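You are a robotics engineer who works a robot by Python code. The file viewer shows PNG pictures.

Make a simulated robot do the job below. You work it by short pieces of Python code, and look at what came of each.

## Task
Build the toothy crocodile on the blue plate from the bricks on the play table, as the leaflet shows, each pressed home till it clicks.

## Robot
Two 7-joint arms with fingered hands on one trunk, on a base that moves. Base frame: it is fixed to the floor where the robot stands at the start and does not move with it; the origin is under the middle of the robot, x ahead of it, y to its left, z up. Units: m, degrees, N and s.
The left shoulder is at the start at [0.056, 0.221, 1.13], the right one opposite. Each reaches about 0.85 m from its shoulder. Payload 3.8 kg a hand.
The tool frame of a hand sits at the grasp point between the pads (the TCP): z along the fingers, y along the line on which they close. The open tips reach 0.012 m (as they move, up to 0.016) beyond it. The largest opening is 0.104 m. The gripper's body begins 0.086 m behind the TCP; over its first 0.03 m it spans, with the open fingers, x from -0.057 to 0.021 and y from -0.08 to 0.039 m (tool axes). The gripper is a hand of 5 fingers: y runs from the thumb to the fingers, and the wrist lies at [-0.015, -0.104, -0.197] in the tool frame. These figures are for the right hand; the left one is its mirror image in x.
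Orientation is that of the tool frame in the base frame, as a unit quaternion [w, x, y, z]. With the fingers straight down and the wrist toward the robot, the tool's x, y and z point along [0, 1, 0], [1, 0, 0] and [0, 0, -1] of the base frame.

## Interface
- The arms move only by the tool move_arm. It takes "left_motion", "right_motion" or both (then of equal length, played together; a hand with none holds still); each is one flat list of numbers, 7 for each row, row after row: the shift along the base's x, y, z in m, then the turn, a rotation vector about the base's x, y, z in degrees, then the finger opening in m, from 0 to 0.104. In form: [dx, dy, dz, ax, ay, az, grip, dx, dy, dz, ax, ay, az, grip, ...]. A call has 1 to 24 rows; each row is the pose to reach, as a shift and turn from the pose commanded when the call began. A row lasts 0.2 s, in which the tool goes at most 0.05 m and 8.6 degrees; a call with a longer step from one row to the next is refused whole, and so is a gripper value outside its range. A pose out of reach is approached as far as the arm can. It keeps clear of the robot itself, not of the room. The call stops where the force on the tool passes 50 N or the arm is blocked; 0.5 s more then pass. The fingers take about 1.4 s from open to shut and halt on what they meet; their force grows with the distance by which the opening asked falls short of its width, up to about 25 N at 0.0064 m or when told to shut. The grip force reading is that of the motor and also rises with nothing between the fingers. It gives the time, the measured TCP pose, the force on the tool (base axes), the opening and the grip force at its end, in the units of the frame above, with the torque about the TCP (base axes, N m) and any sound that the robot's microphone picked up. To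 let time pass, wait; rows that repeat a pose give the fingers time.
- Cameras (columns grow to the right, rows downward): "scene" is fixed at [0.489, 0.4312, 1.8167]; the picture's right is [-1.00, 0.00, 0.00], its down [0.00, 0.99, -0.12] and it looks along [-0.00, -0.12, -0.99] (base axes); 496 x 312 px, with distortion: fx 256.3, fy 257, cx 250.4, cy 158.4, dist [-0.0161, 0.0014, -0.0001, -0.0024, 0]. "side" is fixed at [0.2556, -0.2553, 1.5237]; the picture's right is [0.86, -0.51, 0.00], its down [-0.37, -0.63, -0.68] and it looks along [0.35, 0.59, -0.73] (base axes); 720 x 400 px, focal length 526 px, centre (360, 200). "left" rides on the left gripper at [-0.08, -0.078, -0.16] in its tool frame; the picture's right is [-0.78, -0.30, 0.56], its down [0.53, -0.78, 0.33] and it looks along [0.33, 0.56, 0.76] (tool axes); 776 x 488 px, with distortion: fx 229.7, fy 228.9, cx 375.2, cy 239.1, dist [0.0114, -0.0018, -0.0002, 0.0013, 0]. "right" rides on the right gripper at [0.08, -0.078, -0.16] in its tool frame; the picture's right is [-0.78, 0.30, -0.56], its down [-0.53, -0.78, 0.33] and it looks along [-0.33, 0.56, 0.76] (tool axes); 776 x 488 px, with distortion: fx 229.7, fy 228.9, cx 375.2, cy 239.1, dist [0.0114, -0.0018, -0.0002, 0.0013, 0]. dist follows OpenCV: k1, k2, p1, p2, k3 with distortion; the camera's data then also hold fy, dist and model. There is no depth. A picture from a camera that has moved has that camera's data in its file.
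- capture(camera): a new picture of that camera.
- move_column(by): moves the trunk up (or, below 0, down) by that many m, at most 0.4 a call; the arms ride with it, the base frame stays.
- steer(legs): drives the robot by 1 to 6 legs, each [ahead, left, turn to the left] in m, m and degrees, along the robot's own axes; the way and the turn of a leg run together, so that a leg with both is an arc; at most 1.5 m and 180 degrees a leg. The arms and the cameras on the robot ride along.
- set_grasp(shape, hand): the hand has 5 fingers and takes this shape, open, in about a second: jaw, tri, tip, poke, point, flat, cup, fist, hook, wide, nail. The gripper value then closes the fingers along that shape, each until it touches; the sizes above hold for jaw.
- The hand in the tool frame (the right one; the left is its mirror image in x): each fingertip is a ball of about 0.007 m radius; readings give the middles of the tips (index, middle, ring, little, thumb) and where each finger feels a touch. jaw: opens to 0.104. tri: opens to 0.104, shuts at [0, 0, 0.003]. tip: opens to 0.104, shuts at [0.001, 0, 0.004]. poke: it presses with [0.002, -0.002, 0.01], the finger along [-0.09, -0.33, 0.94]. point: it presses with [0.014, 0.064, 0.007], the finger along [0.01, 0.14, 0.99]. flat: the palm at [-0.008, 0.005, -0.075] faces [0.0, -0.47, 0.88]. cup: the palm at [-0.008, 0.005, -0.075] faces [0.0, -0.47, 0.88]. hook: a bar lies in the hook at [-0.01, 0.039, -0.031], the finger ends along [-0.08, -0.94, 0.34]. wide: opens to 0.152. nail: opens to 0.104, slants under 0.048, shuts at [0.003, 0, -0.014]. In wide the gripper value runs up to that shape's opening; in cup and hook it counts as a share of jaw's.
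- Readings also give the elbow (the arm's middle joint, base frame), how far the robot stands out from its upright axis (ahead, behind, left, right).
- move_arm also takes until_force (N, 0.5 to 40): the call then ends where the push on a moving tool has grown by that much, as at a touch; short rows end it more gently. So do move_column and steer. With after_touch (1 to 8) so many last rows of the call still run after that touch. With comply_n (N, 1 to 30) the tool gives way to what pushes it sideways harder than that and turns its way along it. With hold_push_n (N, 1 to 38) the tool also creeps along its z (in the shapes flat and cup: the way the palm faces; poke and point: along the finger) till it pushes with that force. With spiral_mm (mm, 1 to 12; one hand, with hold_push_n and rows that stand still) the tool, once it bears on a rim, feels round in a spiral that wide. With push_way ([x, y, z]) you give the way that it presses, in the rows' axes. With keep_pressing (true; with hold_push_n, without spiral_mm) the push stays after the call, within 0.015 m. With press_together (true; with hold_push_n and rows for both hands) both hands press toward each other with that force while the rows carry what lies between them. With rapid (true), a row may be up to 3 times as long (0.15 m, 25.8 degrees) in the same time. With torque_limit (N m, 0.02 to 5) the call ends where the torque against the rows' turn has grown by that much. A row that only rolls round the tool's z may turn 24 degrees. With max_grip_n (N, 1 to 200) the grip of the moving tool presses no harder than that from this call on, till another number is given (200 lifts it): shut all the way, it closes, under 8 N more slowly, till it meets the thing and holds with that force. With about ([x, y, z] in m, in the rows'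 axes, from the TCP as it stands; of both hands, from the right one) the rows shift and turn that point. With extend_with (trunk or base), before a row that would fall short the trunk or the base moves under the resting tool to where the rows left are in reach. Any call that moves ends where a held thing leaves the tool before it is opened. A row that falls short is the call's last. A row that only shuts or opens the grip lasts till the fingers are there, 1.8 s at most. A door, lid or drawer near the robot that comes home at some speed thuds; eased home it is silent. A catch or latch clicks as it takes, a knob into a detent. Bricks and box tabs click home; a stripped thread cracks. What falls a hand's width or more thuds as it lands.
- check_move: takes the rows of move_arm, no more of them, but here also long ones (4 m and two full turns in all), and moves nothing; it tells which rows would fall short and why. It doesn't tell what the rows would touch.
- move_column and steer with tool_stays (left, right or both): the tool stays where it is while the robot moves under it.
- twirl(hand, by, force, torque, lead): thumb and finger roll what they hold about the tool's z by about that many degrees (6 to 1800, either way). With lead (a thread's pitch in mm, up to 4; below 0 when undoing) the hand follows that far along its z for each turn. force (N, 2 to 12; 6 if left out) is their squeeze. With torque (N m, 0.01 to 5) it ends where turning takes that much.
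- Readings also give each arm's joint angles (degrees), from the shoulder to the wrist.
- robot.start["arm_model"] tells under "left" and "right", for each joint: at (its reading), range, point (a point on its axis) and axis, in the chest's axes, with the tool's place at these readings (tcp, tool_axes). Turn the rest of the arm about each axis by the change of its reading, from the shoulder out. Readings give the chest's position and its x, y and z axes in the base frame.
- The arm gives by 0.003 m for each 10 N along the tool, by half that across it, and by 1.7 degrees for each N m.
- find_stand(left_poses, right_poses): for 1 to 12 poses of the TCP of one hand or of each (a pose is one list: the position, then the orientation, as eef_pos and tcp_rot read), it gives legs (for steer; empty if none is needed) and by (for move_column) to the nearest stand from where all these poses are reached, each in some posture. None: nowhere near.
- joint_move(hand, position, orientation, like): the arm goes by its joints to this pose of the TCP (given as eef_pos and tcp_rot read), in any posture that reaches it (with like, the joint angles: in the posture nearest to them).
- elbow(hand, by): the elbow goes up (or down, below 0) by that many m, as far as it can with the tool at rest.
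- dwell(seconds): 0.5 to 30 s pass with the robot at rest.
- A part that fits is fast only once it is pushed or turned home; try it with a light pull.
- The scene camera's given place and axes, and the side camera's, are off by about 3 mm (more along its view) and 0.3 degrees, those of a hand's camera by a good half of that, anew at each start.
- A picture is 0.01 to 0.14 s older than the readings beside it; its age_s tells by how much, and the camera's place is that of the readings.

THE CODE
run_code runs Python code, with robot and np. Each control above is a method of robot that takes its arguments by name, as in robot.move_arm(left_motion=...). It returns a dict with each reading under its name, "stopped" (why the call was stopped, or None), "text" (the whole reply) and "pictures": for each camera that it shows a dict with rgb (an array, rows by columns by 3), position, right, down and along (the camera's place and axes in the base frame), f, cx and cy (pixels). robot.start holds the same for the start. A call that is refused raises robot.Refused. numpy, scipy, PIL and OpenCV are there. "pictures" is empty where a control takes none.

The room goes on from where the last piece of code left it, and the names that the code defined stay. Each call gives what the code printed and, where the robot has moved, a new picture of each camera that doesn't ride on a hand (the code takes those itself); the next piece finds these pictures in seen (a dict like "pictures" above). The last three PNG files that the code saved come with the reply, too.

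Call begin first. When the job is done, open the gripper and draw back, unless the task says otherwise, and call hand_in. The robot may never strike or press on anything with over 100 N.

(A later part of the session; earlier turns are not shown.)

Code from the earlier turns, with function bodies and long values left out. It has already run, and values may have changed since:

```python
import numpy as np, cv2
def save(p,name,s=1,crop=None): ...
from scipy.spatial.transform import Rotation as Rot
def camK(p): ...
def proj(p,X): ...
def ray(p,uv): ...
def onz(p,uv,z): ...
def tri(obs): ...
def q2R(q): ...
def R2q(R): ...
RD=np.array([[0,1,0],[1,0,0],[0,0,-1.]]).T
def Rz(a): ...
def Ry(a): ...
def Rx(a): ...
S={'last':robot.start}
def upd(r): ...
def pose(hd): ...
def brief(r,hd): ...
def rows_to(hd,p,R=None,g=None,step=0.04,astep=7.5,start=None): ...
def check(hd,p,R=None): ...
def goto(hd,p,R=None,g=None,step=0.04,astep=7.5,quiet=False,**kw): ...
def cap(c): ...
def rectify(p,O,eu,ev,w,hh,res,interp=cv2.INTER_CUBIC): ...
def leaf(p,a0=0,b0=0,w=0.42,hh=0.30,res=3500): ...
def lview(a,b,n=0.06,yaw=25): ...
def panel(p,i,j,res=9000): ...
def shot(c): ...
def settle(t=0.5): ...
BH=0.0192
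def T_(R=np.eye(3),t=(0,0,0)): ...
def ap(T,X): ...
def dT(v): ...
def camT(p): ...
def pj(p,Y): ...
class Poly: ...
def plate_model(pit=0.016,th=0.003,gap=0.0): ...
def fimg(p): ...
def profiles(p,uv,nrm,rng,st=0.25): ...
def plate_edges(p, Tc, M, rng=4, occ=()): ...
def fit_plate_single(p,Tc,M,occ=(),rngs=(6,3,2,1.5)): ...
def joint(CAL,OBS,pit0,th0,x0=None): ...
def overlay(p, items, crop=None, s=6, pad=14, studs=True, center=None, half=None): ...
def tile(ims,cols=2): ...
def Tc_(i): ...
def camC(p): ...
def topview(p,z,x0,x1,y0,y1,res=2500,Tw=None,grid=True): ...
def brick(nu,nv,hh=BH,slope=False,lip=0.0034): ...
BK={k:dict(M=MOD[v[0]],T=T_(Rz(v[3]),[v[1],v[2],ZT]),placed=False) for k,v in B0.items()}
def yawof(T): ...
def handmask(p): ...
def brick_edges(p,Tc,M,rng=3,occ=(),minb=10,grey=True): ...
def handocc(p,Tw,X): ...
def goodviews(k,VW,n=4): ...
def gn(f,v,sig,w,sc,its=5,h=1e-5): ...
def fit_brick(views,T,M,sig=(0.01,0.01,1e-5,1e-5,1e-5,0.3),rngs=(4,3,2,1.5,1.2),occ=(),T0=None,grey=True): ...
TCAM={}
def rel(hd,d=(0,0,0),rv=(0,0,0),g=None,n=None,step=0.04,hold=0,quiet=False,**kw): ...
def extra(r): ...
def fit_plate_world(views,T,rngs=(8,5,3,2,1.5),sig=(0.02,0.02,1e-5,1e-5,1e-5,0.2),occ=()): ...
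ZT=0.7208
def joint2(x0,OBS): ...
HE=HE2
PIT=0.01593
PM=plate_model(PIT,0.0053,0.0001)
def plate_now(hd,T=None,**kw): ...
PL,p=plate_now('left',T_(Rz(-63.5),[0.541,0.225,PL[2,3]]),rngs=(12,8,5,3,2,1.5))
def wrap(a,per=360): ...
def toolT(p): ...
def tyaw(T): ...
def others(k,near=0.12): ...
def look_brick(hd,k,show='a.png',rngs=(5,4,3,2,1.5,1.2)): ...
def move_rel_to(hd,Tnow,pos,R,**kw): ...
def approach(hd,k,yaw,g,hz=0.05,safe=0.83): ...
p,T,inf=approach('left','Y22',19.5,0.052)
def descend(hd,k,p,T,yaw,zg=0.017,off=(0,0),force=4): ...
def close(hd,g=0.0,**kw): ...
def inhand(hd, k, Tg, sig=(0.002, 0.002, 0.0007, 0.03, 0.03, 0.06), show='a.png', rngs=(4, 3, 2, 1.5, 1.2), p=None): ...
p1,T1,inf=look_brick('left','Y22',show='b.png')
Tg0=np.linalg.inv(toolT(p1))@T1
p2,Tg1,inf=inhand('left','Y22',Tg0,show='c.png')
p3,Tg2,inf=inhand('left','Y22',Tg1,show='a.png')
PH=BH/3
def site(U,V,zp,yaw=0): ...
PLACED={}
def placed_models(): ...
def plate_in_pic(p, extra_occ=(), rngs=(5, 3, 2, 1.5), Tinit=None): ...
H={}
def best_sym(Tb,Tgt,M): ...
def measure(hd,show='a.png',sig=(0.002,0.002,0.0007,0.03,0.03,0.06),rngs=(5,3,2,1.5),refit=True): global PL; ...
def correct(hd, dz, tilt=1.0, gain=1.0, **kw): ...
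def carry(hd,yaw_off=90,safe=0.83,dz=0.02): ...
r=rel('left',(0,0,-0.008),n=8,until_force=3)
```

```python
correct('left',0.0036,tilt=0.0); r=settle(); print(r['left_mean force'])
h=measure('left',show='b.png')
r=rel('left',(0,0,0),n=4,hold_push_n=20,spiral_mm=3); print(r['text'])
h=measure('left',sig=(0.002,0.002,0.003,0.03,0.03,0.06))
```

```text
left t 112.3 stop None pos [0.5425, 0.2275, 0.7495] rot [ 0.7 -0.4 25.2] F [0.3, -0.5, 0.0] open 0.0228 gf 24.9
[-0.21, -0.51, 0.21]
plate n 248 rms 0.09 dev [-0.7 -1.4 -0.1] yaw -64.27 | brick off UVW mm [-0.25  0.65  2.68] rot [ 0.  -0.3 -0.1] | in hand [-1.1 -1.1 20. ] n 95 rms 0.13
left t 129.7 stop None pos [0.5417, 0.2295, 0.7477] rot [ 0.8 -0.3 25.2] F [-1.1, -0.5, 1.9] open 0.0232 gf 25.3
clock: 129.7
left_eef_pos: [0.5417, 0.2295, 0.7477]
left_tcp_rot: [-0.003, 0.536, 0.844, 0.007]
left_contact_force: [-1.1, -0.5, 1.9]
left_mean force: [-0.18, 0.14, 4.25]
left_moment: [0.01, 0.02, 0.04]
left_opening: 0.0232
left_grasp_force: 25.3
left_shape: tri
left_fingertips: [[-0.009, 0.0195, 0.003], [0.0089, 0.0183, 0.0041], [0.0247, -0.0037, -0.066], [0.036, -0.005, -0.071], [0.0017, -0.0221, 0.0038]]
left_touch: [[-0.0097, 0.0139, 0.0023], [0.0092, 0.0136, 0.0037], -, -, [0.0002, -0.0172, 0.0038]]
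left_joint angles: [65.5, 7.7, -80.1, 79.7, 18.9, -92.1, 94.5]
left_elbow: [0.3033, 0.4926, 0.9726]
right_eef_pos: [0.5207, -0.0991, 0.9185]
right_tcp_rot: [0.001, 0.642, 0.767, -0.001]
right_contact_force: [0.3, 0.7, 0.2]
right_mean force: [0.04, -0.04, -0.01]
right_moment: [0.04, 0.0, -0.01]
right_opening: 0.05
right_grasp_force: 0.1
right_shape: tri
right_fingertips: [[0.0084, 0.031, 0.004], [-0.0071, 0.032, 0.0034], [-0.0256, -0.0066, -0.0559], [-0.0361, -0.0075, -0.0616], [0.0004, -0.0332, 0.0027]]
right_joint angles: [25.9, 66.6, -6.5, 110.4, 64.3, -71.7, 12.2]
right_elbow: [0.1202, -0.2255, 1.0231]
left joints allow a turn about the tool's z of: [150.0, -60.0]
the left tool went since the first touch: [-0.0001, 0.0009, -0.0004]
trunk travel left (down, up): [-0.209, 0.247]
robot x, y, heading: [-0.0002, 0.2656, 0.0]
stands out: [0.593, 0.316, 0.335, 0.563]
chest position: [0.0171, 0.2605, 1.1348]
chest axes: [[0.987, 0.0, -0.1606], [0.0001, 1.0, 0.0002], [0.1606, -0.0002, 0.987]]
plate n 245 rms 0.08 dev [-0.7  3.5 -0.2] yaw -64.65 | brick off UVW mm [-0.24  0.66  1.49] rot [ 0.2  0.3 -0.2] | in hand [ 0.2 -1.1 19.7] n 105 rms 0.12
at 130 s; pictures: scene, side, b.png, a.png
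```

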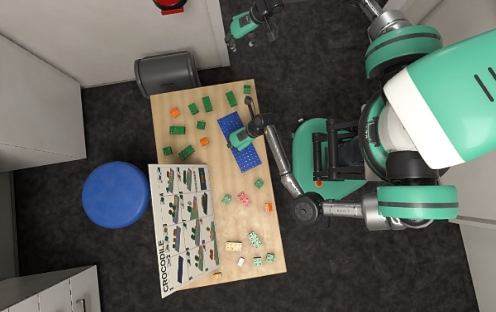

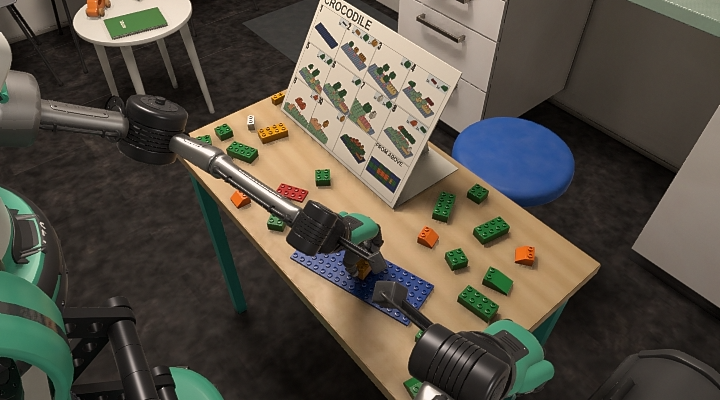

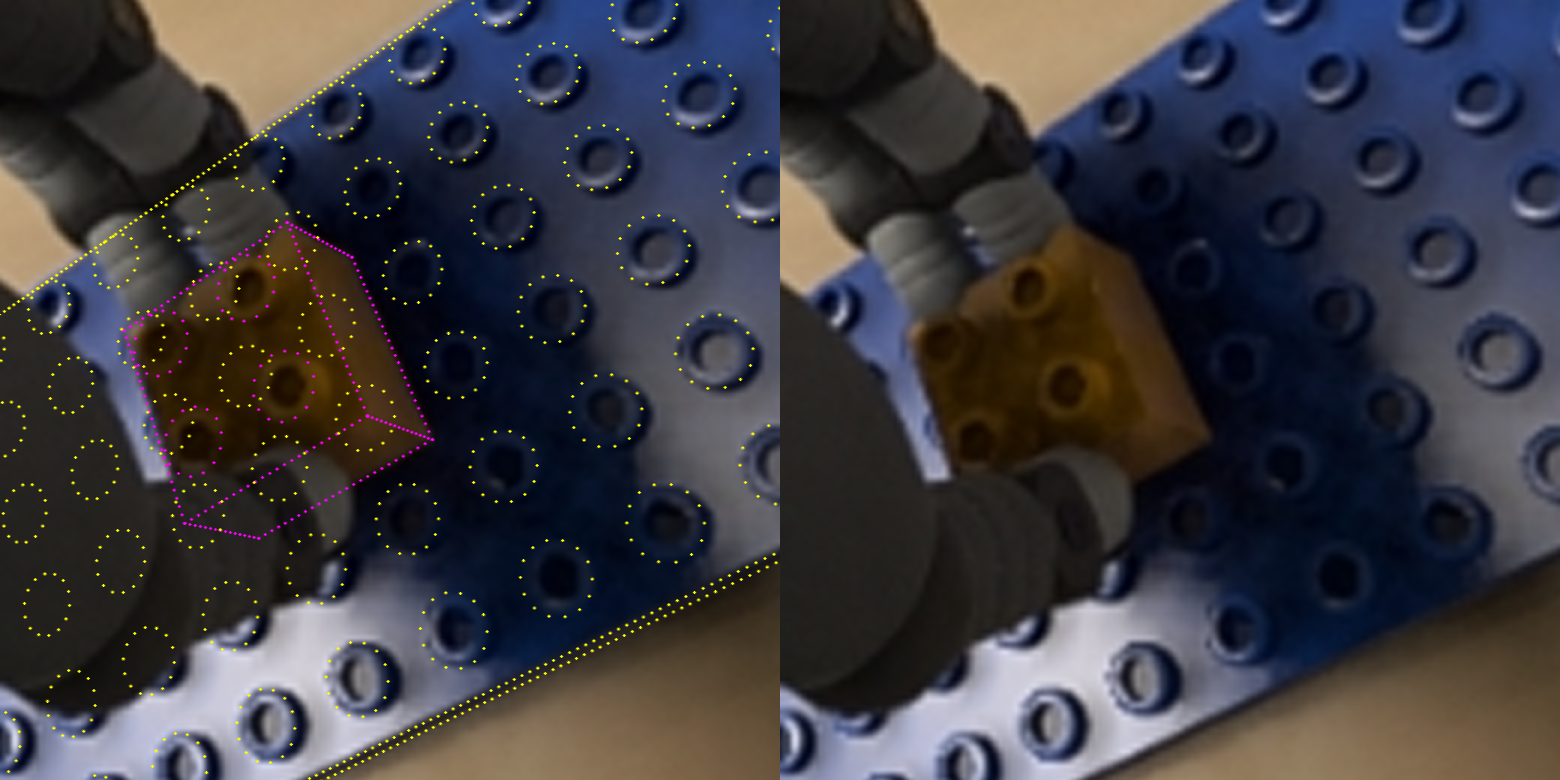

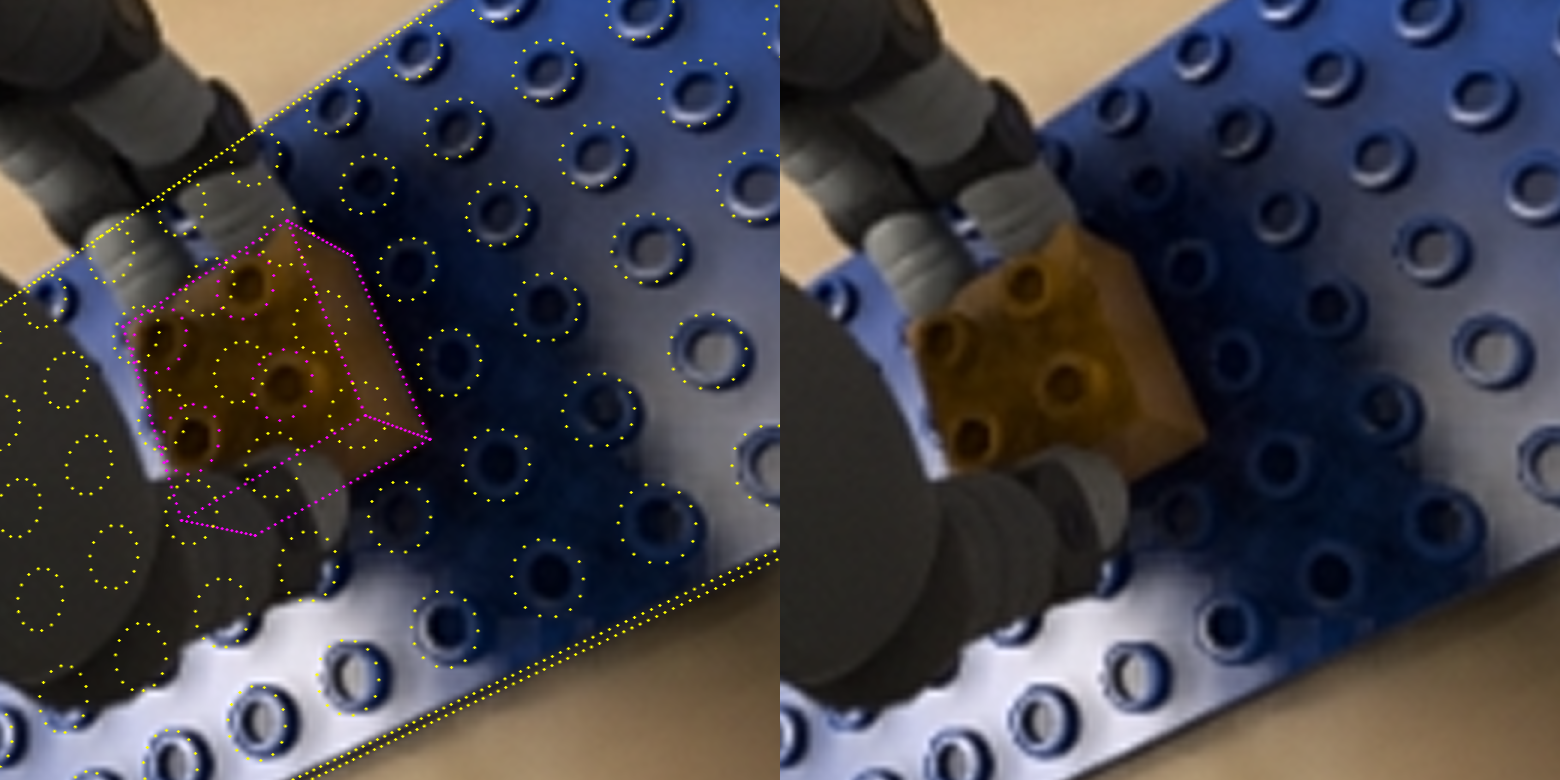

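```python
def xtra(r):
    e=extra(r); return {k:v for k,v in e.items() if 'allow a turn' not in k and 'right_mean' not in k and not k.startswith('stopped in')}
for F in (12,20,28):
    r=rel('left',(0,0,0),n=8,hold_push_n=F); print(xtra(r),r['left_moment'])
    h=measure('left',sig=(0.002,0.002,0.003,0.03,0.03,0.06))
    if 'click' in r['text']: break
print(r['text'])
```

```text
left t 131.4 stop None pos [0.5431, 0.23, 0.7447] rot [ 0.7 -0.7 25.2] F [-2.4, 2.9, 11.5] open 0.0232 gf 24.7
{'left_mean force': [-1.8, 0.41, 9.05], 'left_touch': [[-0.0093, 0.0135, 0.0029], [0.0065, 0.0141, 0.0024], None, None, [0.0004, -0.017, 0.0025]], 'heard': 'click'} [-0.01, 0.09, 0.05]
plate n 242 rms 0.08 dev [-0.4 -1.3 -0.2] yaw -64.61 | brick off UVW mm [-0.56  0.9  -1.17] rot [ 0.2  0.2 -0.6] | in hand [-0.1 -1.3 19.3] n 96 rms 0.15
clock: 131.4
left_eef_pos: [0.5431, 0.23, 0.7447]
left_tcp_rot: [0.0, 0.536, 0.844, 0.008]
left_contact_force: [-2.4, 2.9, 11.5]
left_mean force: [-1.8, 0.41, 9.05]
left_moment: [-0.01, 0.09, 0.05]
left_opening: 0.0232
left_grasp_force: 24.7
left_shape: tri
left_fingertips: [[-0.0087, 0.0178, 0.003], [0.007, 0.0179, 0.0038], [0.0247, -0.0037, -0.066], [0.036, -0.005, -0.071], [0.0003, -0.0221, 0.0026]]
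left_touch: [[-0.0093, 0.0135, 0.0029], [0.0065, 0.0141, 0.0024], -, -, [0.0004, -0.017, 0.0025]]
left_joint angles: [65.1, 7.6, -80.1, 79.1, 18.5, -91.5, 94.6]
left_elbow: [0.3018, 0.4913, 0.97]
right_eef_pos: [0.5193, -0.1002, 0.9189]
right_tcp_rot: [0.001, 0.642, 0.767, -0.001]
right_contact_force: [-0.4, 0.1, -0.1]
right_mean force: [-0.01, -0.12, -0.16]
right_moment: [0.02, 0.01, -0.01]
right_opening: 0.05
right_grasp_force: 0.1
right_shape: tri
right_fingertips: [[0.0084, 0.031, 0.004], [-0.0071, 0.032, 0.0034], [-0.0256, -0.0066, -0.0559], [-0.0361, -0.0075, -0.0616], [0.0004, -0.0332, 0.0027]]
right_joint angles: [25.9, 66.6, -6.5, 110.4, 64.3, -71.7, 12.2]
right_elbow: [0.1202, -0.2255, 1.0231]
left joints allow a turn about the tool's z of: [150.0, -60.0]
trunk travel left (down, up): [-0.209, 0.247]
robot x, y, heading: [-0.0002, 0.2656, 0.0]
stands out: [0.594, 0.316, 0.335, 0.562]
chest position: [0.0151, 0.2614, 1.1354]
chest axes: [[0.9872, 0.0, -0.1592], [-0.0001, 1.0, -0.0002], [0.1592, 0.0002, 0.9872]]
heard: click
at 131 s; pictures: scene, side, a.png
```

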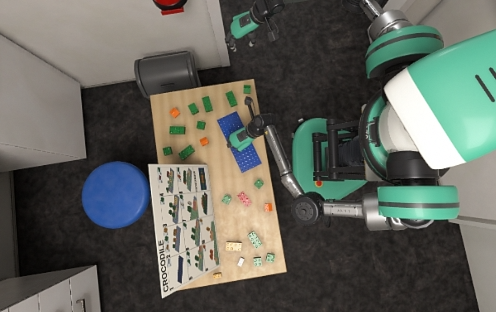

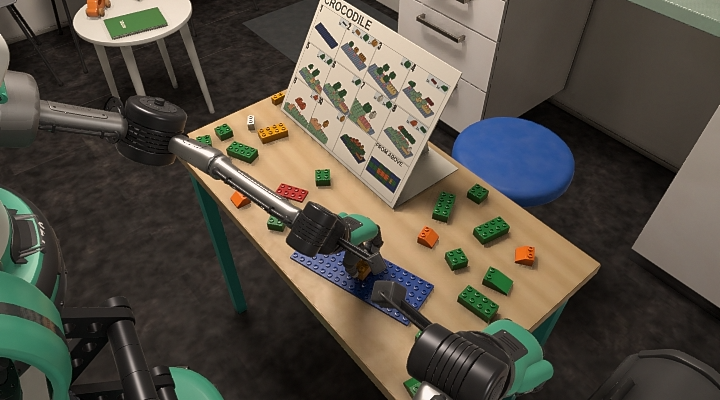

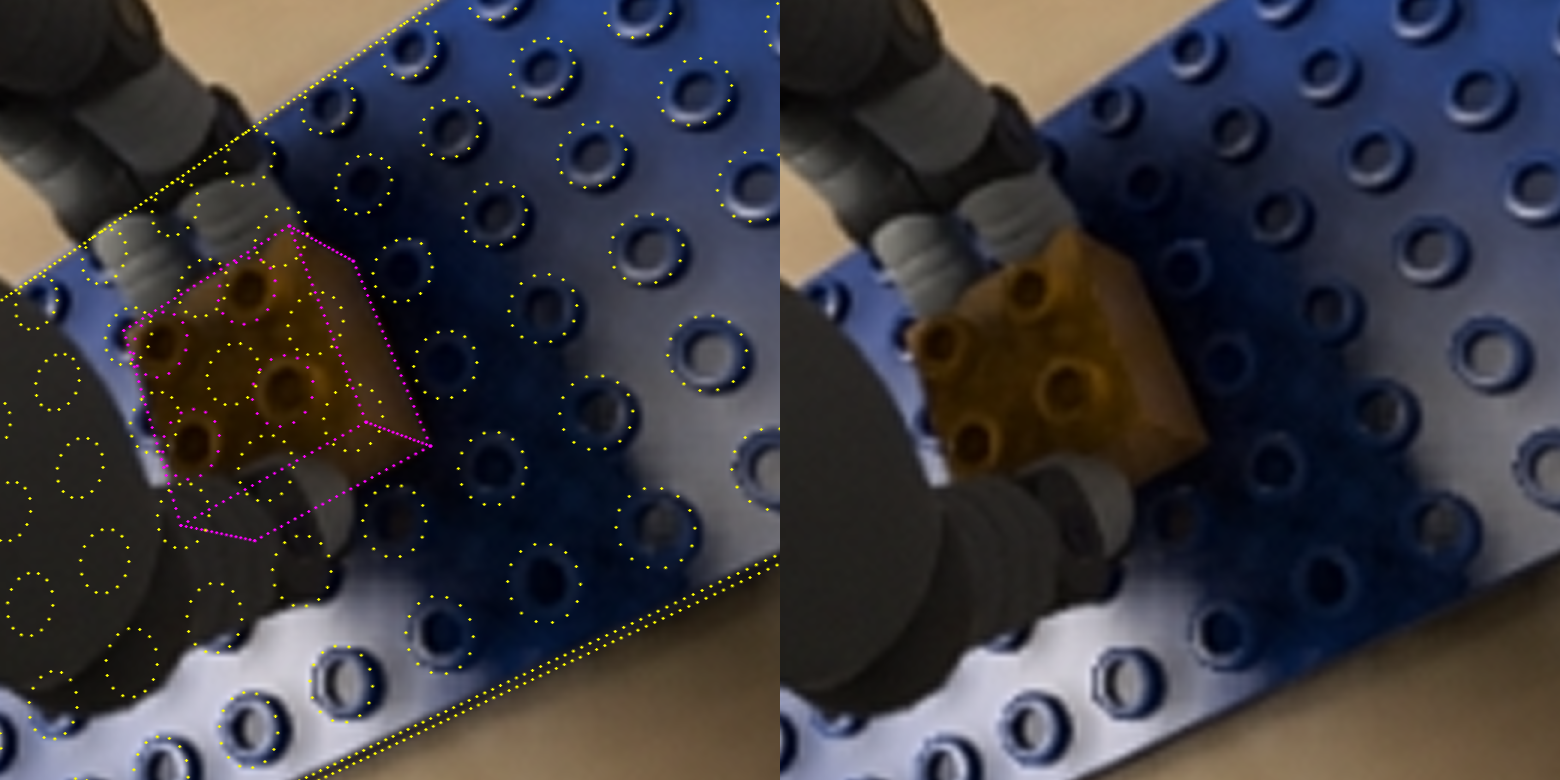

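```python
def release(hd,g,up=0.035):
    r=rel(hd,(0,0,0),n=5,hold_push_n=1.5,quiet=True)
    r=rel(hd,g=g,n=1,hold=1); x=xtra(r); print({k:v for k,v in x.items() if 'mean' not in k})
    r=rel(hd,(0,0,up),step=0.008,quiet=True); 
    if 'heard' in r: print('heard',r['heard'])
    k=H[hd]['k']; PLACED[k]=H[hd]['Tgt'].copy(); BK[k]['placed']=True; BK[k]['T']=PL@PLACED[k]
def verify(hd,k,show='a.png'):
    global PL
    p=shot(hd); Tp,n,e=plate_in_pic(p); M=BK[k]['M']
    Tcam=np.linalg.inv(Tp)@camC(p)
    occ=[(BK[j]['M'],T) for j,T in PLACED.items() if j!=k]
    T,inf=fit_brick([(p,Tcam)],PLACED[k],M,sig=(1e-5,1e-5,0.003,0.01,0.01,0.01),rngs=(2,1.5,1.2),occ=occ,grey=k!='W12')
    print('verify',k,'height off %.2f mm'%(inf['v'][2]*1000),'rot',np.degrees(inf['v'][3:]).round(1),'n',inf['n'],'rms %.2f'%inf['rms'],'| plate',Tp[:2,3].round(4),'%.2f'%yawof(Tp),n,'%.2f'%e)
    PL=T_(Rz(yawof(Tp)),[Tp[0,3],Tp[1,3],PL[2,3]])
    for j in PLACED: BK[j]['T']=PL@PLACED[j]
    Ci=np.linalg.inv(Tcam); c=pj(p,(Ci@PLACED[k])[None,:3,3])[0]
    p['ov']=np.hstack([overlay(p,[(M,Ci@PLACED[k],(255,0,255))],center=c,half=(65,55),s=6),overlay(p,[],center=c,half=(65,55),s=6)])
    if show: save(p['ov'],show)
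    return p
r=rel('left',(0,0,0),n=6,hold_push_n=18); print(xtra(r))
h=measure('left',sig=(0.002,0.002,0.003,0.03,0.03,0.06),show=None)
release('left',0.044)
rel('left',(-0.01,0.05,0.0)); settle()
p=verify('left','Y22')
```

```text
left t 132.8 stop None pos [0.5431, 0.2301, 0.7444] rot [ 0.5 -0.8 25.2] F [-2.9, 1.1, 17.3] open 0.0241 gf 25.4
{'left_mean force': [-3.06, 2.16, 16.06], 'left_touch': [[-0.0077, 0.0145, 0.0034], [0.0075, 0.0141, 0.0032], None, None, [0.0006, -0.017, 0.0036]]}
plate n 240 rms 0.09 dev [ 0.9 -0.6 -0.3] yaw -64.55 | brick off UVW mm [-0.46  0.9  -1.3 ] rot [ 0.4 -0.4 -0.5] | in hand [ 0.6 -1.2 18.7] n 91 rms 0.12
left t 135.7 stop None pos [0.5422, 0.2279, 0.7446] rot [ 0.7 -0.6 25.3] F [-0.3, -0.2, 0.5] open 0.0449 gf 0.0
{}
left t 138.0 stop None pos [0.5316, 0.2802, 0.7803] rot [ 0.7 -0.5 25.3] F [0.1, 0.2, 0.3] open 0.0449 gf 0.0
verify Y22 height off 0.33 mm rot [-0.1  0.6  0. ] n 144 rms 0.28 | plate [0.5406 0.2281] -64.40 287 0.12
at 138 s; pictures: scene, side, a.png
```

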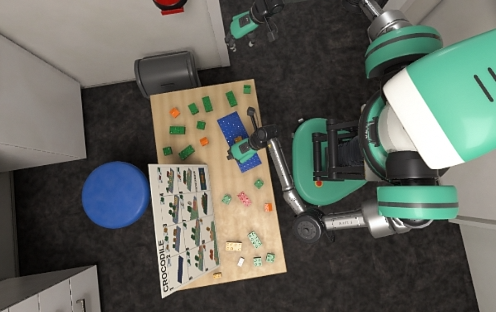

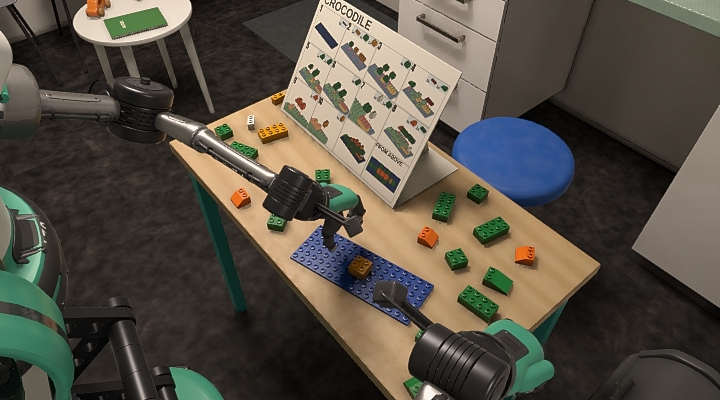

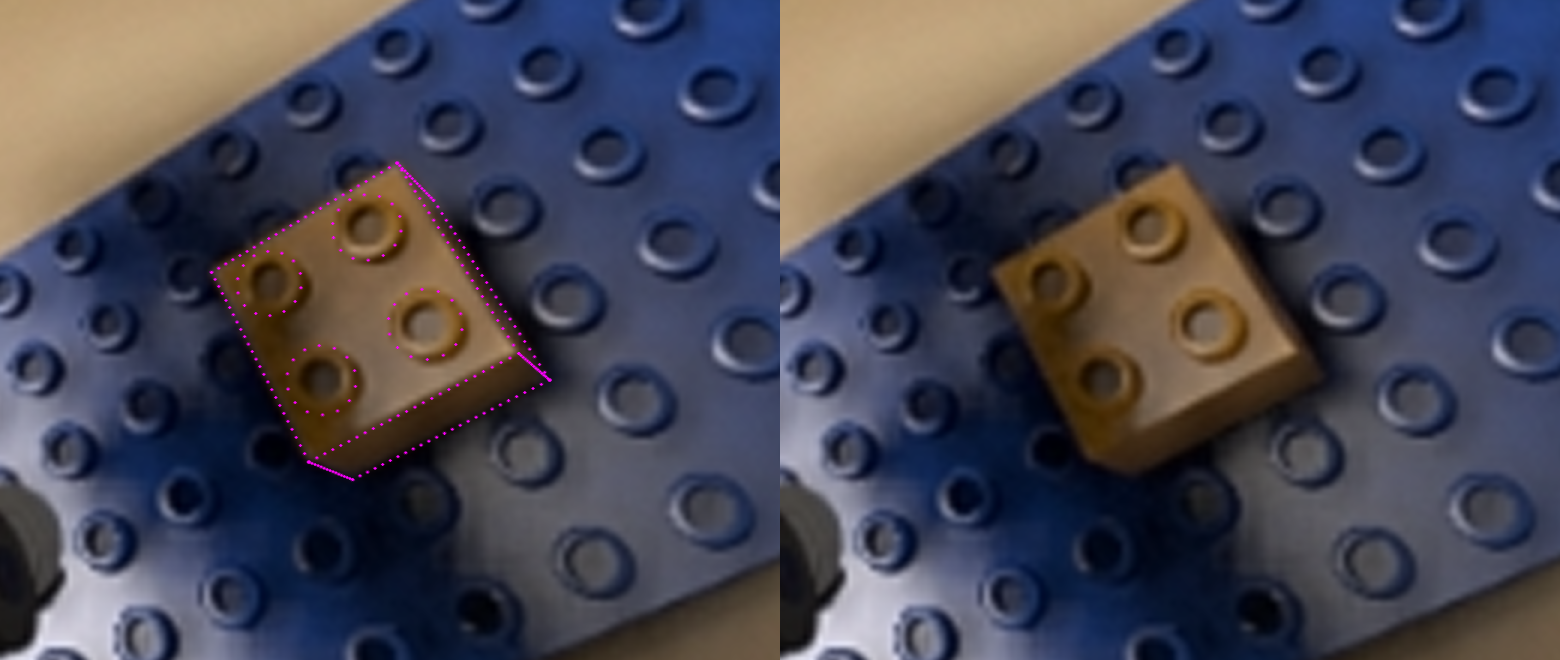

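```python
def grab(hd,k,p,T,yaw,zg=0.017,off=(0,0),lift=0.04,**kw):
    BK[k]['T']=T
    r=descend(hd,k,p,T,yaw,zg,off)
    if r['stopped']: print('STOPPED on the way down',r.get(hd+'_touch')); return None
    zs=[r[hd+'_eef_pos'][2]]; r=settle(); zs.append(r[hd+'_eef_pos'][2])
    if np.mean(zs)-ZT-zg>0.0012:
        r=rel(hd,(0,0,-(np.mean(zs)-ZT-zg)),n=2,until_force=4); zs=[r[hd+'_eef_pos'][2]]; r=settle(); zs.append(r[hd+'_eef_pos'][2])
    p1,T1,inf=look_brick(hd,k,show=None,rngs=(3,2,1.5,1.2))
    Tg0=np.linalg.inv(toolT(p1))@T1
    r=close(hd,**kw); zs.append(r[hd+'_eef_pos'][2])
    z=np.mean(zs)-ZT; cam=(TCAM[hd]@HE[hd])[:3,3]; v=Tg0[:3,3]-cam
    Tg0[:3,3]=cam+v*(z-cam[2])/v[2]; print('start in hand',(Tg0[:3,3]*1000).round(1))
    r=rel(hd,(0,0,lift),step=0.01); 
    if 'heard' in r: print('heard',r['heard'])
    settle()
    p3,Tg,inf=inhand(hd,k,Tg0,sig=(0.002,0.002,0.0002,0.03,0.03,0.06),show='b.png')
    H[hd]=dict(k=k,Tg=Tg,Tg0=Tg0); return H[hd]
SIGH=(0.002,0.002,0.0002,0.03,0.03,0.06)
def hover(hd,st,yaw_off=90,dz=0.0085,safe=0.83):
    H[hd]['site']=st
    if not carry(hd,yaw_off,safe): return None
    h=measure(hd,show=None,sig=SIGH)
    if h['pn']<80 or h['pe']>0.4 or np.linalg.norm(h['d'][:2])>0.008: print('CHECK: plate fit or offset odd'); save(h['p'],'c.png',2); return None
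    correct(hd,0.016,tilt=0.5,quiet=True); settle()
    h=measure(hd,show='a.png',sig=SIGH); return h
def seat(hd,forces=(12,20,28),final=18,tol=0.0009,tries=5):
    h=H[hd]
    correct(hd,0.0075,tilt=0.0,quiet=True,step=0.004,until_force=3); settle()
    h=measure(hd,show=None,sig=SIGH)
    if np.linalg.norm(h['d'][:2])>0.0012 and not S['last']['stopped']:
        correct(hd,0.007,tilt=0.0,gain=0.8,quiet=True,until_force=3); settle(); h=measure(hd,show=None,sig=SIGH)
    r=rel(hd,(0,0,-0.009),n=9,until_force=3); settle()
    for i in range(tries):
        h=measure(hd,sig=SIGH); d=h['d']
        if d[2]>0.0065: print('TOO HIGH'); return False
        if np.linalg.norm(d[:2])<tol or (d[2]<0.0032 and np.linalg.norm(d[:2])<0.0014): break
        correct(hd,d[2],tilt=0.0,gain=0.9,quiet=True); rel(hd,(0,0,0),n=3,hold_push_n=2,quiet=True)
    else: print('NOT ALIGNED'); return False
    return press(hd,forces,final)
def press(hd,forces=(12,20,28),final=18):
    for F in forces:
        r=rel(hd,(0,0,0),n=8,hold_push_n=F); print('   heard:',r.get('heard'),'moment',r[hd+'_moment'])
        if r.get('heard'):
            if final>F: r=rel(hd,(0,0,0),n=6,hold_push_n=final); print('   heard:',r.get('heard'))
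            measure(hd,sig=(0.002,0.002,0.0004,0.03,0.03,0.06)); return True
        h=measure(hd,sig=(0.002,0.002,0.0004,0.03,0.03,0.06))
        if h['d'][2]>0.0038: print('still on top of the studs'); break
    rel(hd,(0,0,0),n=5,hold_push_n=2,quiet=True); return False
p,T,inf=approach('left','Y24',87,0.048)
save(p,'c.png',2)
```

```text
left t 142.7 stop None pos [0.5641, 0.6641, 0.7695] rot [ 0.2 -0.4 86.9] F [-0.4, 1.0, -0.2] open 0.0478 gf 0.1
Y24 seen [0.5618 0.6647] -2.9 shift mm [-0.5 -0.6] n 191 rms 0.20 score 119
at 143 s; pictures: scene, side, a.png, c.png
```

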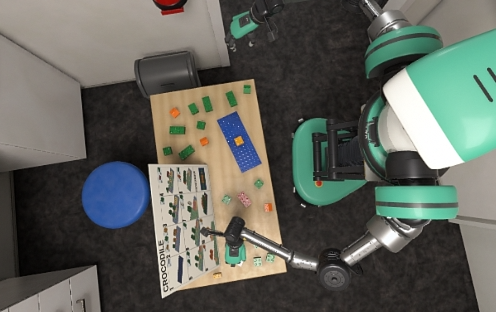

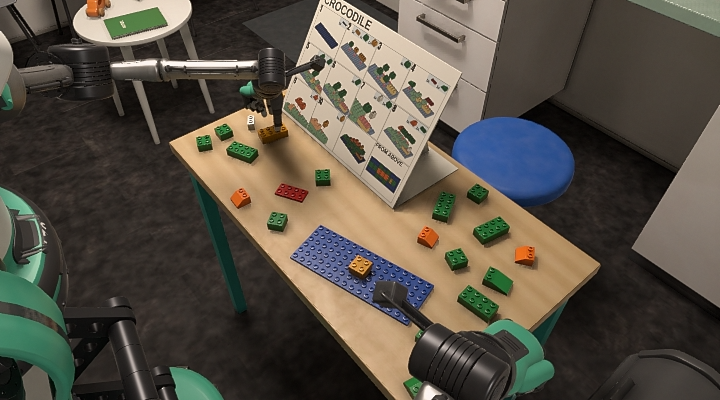

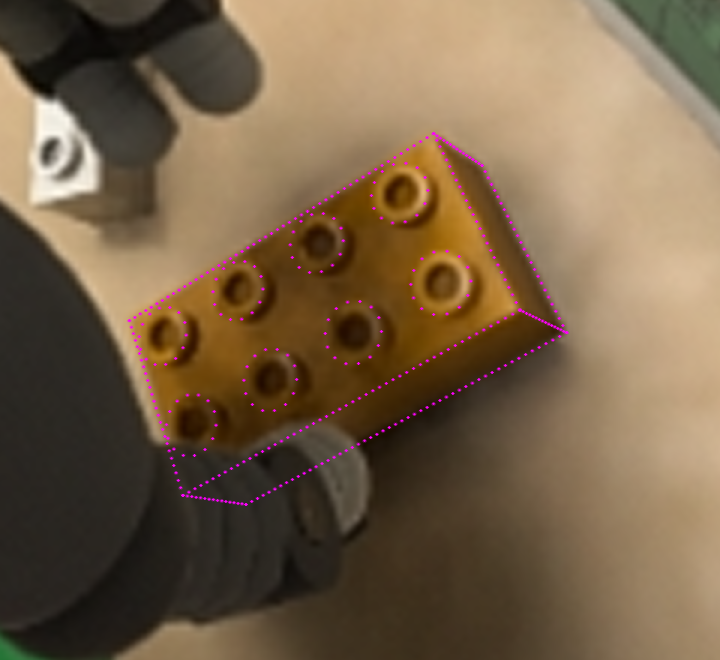

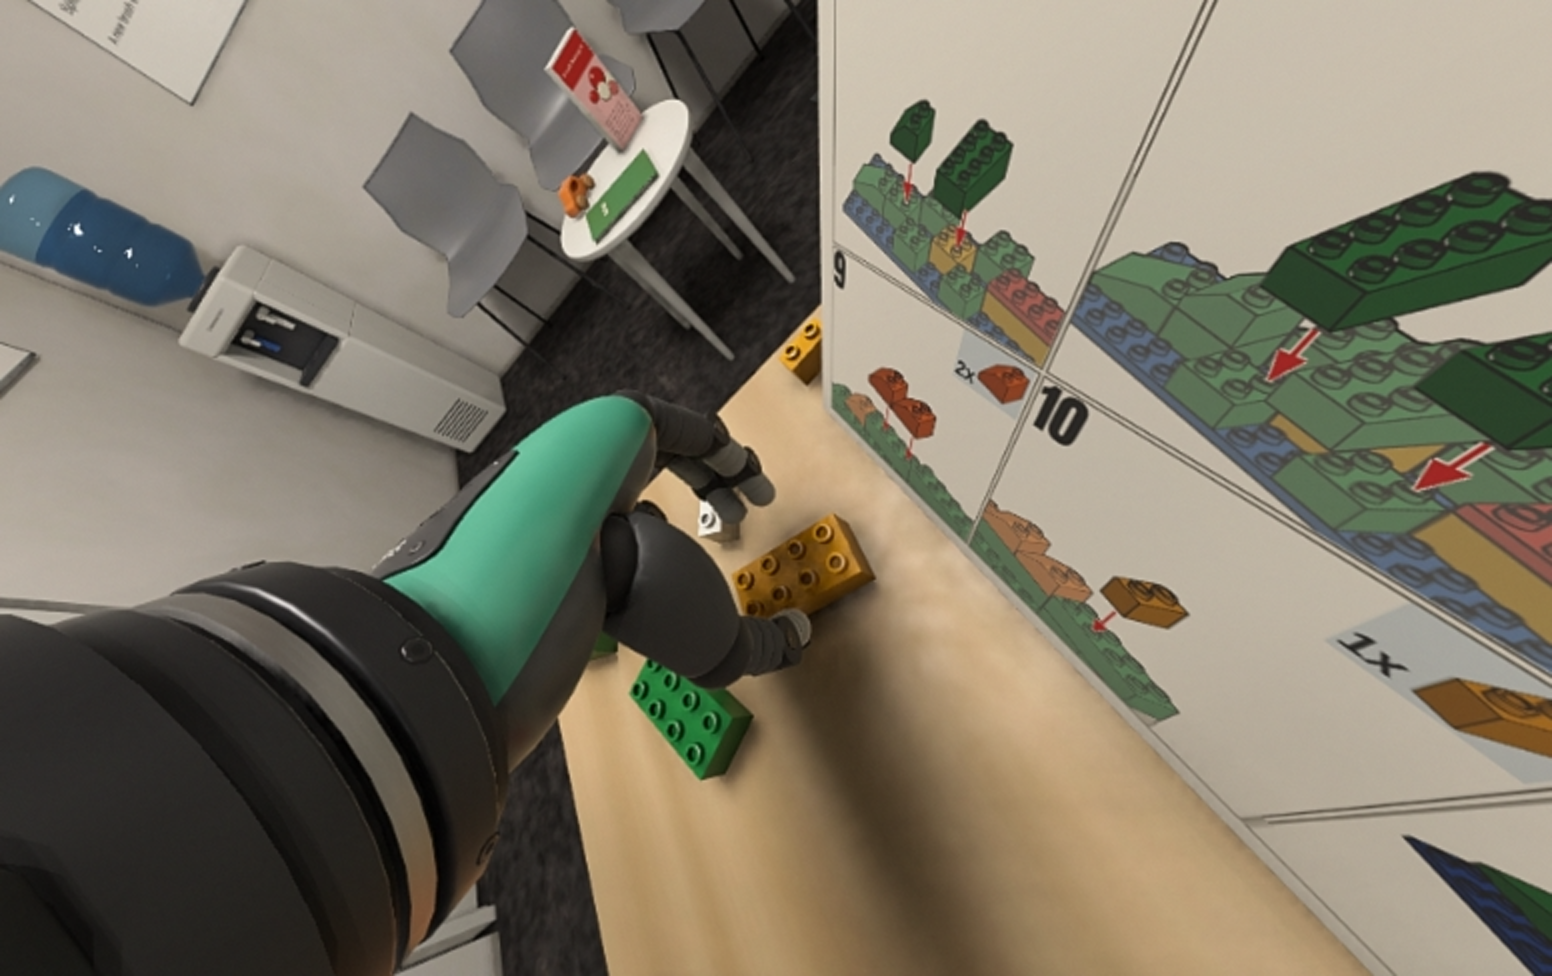

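```python
h=grab('left','Y24',p,T,87)
if h: h=hover('left',site(5,0,0))
```

```text
left t 145.2 stop None pos [0.5587, 0.6654, 0.7386] rot [ 0.2 -0.4 87.5] F [-0.2, -1.4, 0.3] open 0.0478 gf 0.1
Y24 seen [0.5618 0.6648] -2.9 shift mm [-0.   0.2] n 197 rms 0.18 score 124
left t 147.9 stop None pos [0.5589, 0.6652, 0.7383] rot [ 0.1 -0.4 87.5] F [0.0, 0.1, 0.1] open 0.0226 gf 25.3
tips [[-0.0099, 0.0187, 0.0039], [0.0083, 0.0176, 0.004], [-0.0006, -0.0217, 0.0029]] touch [[-0.0101, 0.0145, 0.0041], [0.0084, 0.0132, 0.0035], None, None, [-0.0002, -0.0178, 0.0027]]
start in hand [-3.1 -0.7 17.6]
left t 149.2 stop None pos [0.5592, 0.6649, 0.7783] rot [ 0.1 -0.4 87.5] F [-0.8, 0.0, 0.4] open 0.0225 gf 25.0
in hand [-3.  -2.1 17.7] tilt [ 0.9 -0.4] yaw -89.4 n 162 rms 0.14 sd [0.21 0.25 0.2 ] [0.6 0.5 0.3]
left t 154.8 stop None pos [0.578, 0.1606, 0.7771] rot [-0.3 -0.2 24.9] F [0.5, -0.3, 0.2] open 0.0225 gf 24.8
plate n 158 rms 0.23 dev [0.9 0.2 0.7] yaw -64.49 | brick off UVW mm [ 1.01  2.37 32.21] rot [-1.1 -0.4 -0.5] | in hand [-3.3 -2.3 17.7] n 154 rms 0.13
plate n 179 rms 0.13 dev [ 0.6 -1.1  0.2] yaw -64.52 | brick off UVW mm [-0.69  1.59 16.33] rot [-0.4  0.2  0.1] | in hand [-3.3 -2.2 17.6] n 141 rms 0.17
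at 156 s; pictures: scene, side, b.png, a.png
```

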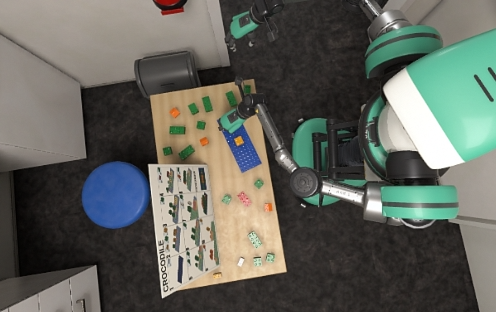

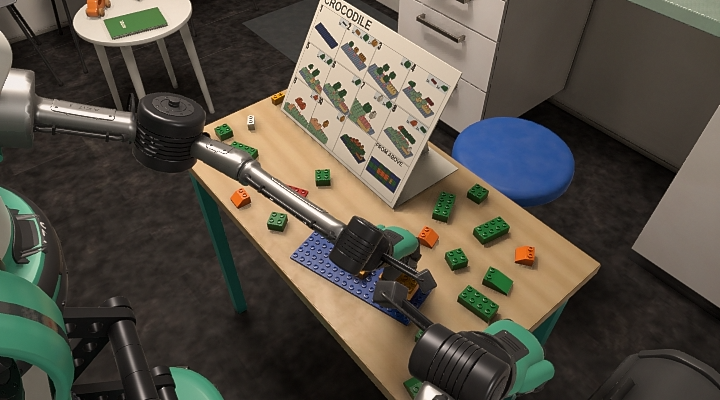

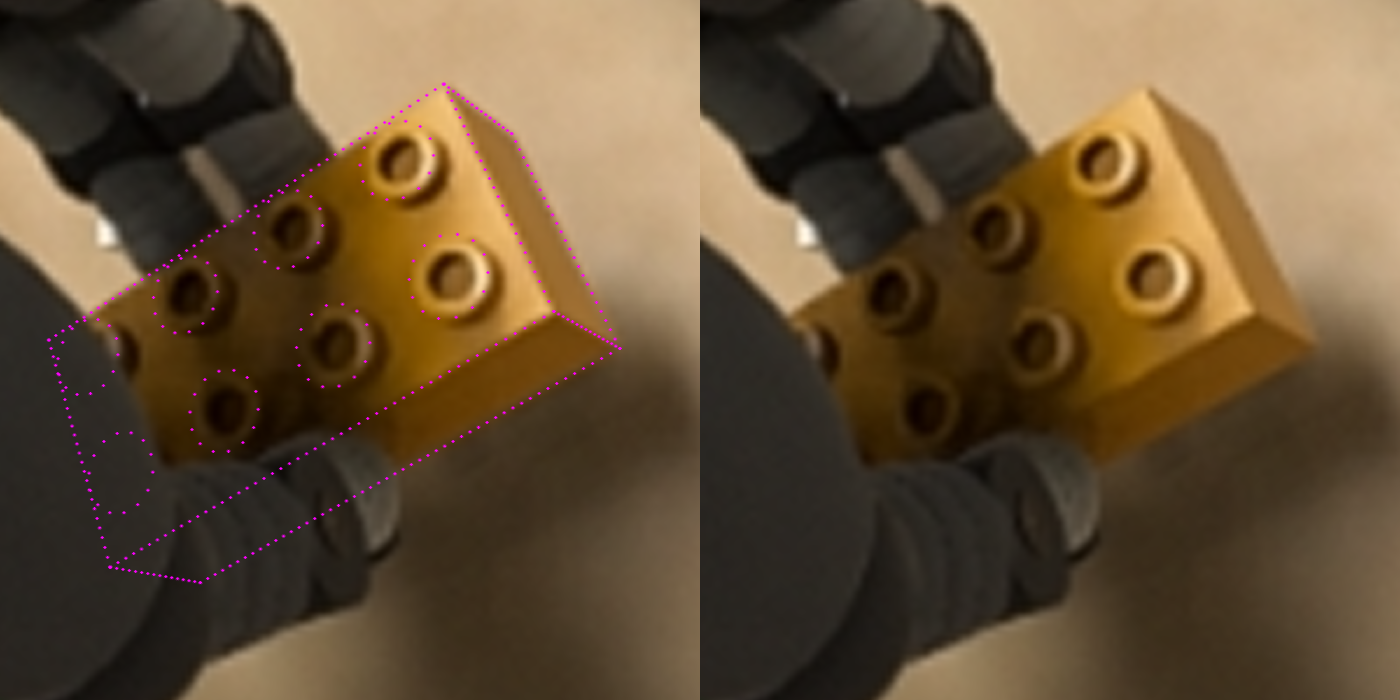

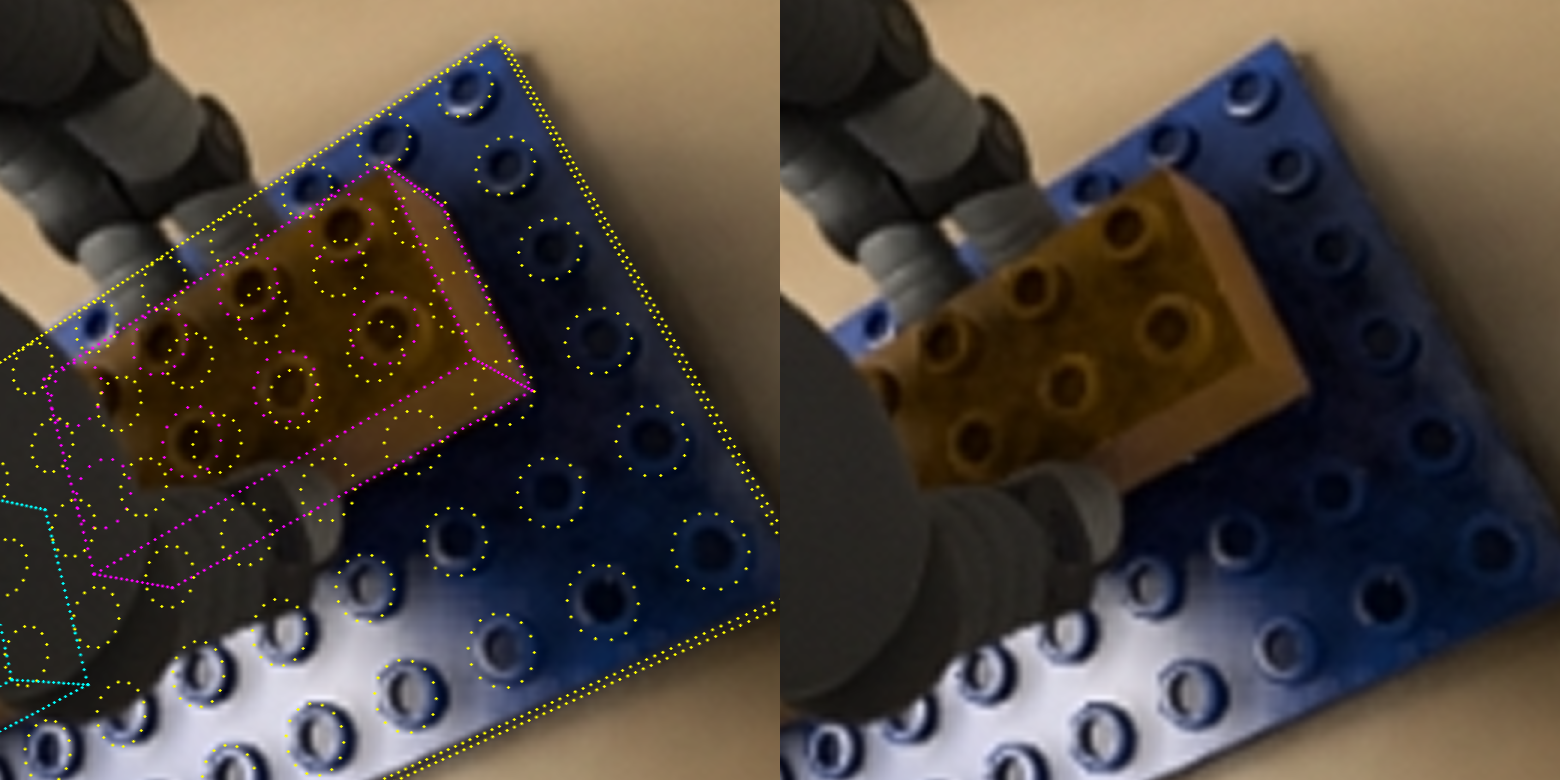

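```python
ok=seat('left',final=24); print(ok)
```

```text
plate n 154 rms 0.09 dev [-0.4  2.  -0.3] yaw -64.55 | brick off UVW mm [ 0.39 -1.71  6.91] rot [-0.5 -0.   0.4] | in hand [-3.3 -2.3 17.7] n 141 rms 0.15
plate n 173 rms 0.10 dev [-0.9 -1.3  0.7] yaw -64.47 | brick off UVW mm [ 1.22 -0.6   8.34] rot [-0.2 -0.1  0.1] | in hand [-3.4 -2.2 17.7] n 149 rms 0.10
left t 161.5 stop stopped in row 9 (left hand): the force on the tool changed by as much as was asked; the commanded pose now lies on the row's line, as far along as the tool got pos [0.5749, 0.1594, 0.7482] rot [ 0.4 -0.7 25.3] F [-0.1, 0.7, 1.0] open 0.0226 gf 24.4
plate n 163 rms 0.09 dev [ 0.5 -1.2  0.3] yaw -64.73 | brick off UVW mm [0.04 0.11 3.32] rot [-0.1 -0.3  0.4] | in hand [-3.7 -2.1 17.7] n 141 rms 0.13
left t 163.9 stop None pos [0.5741, 0.1587, 0.7466] rot [ 0.3 -1.  25.2] F [-0.8, 3.2, 11.2] open 0.022 gf 25.2
   heard: None moment [0.02, 0.04, 0.02]
plate n 161 rms 0.09 dev [0.3 0.5 0.9] yaw -64.74 | brick off UVW mm [-0.12  0.54  2.28] rot [-0.1 -0.4  0.1] | in hand [-3.2 -1.8 17.7] n 143 rms 0.10
left t 165.8 stop None pos [0.5765, 0.1581, 0.747] rot [ 0.1 -1.1 24.9] F [0.6, 1.5, 19.4] open 0.0233 gf 25.1
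   heard: None moment [0.01, 0.0, -0.05]
plate n 146 rms 0.10 dev [-1.2 -0.4 -0.1] yaw -64.68 | brick off UVW mm [-0.2   0.85  1.36] rot [ 0.1 -0.4 -0. ] | in hand [-1.5 -1.4 17.6] n 130 rms 0.10
left t 167.6 stop None pos [0.5759, 0.1569, 0.7435] rot [ 0.1 -1.1 25. ] F [-0.3, 1.8, 27.3] open 0.0234 gf 25.3
   heard: click moment [0.01, 0.05, -0.05]
plate n 148 rms 0.08 dev [ 0.6 -0.3 -0.6] yaw -64.77 | brick off UVW mm [-0.58  1.44 -2.35] rot [ 0.4 -0.7 -0.3] | in hand [-1.2 -1.  17.5] n 135 rms 0.20
True
at 168 s; pictures: scene, side, a.png
```

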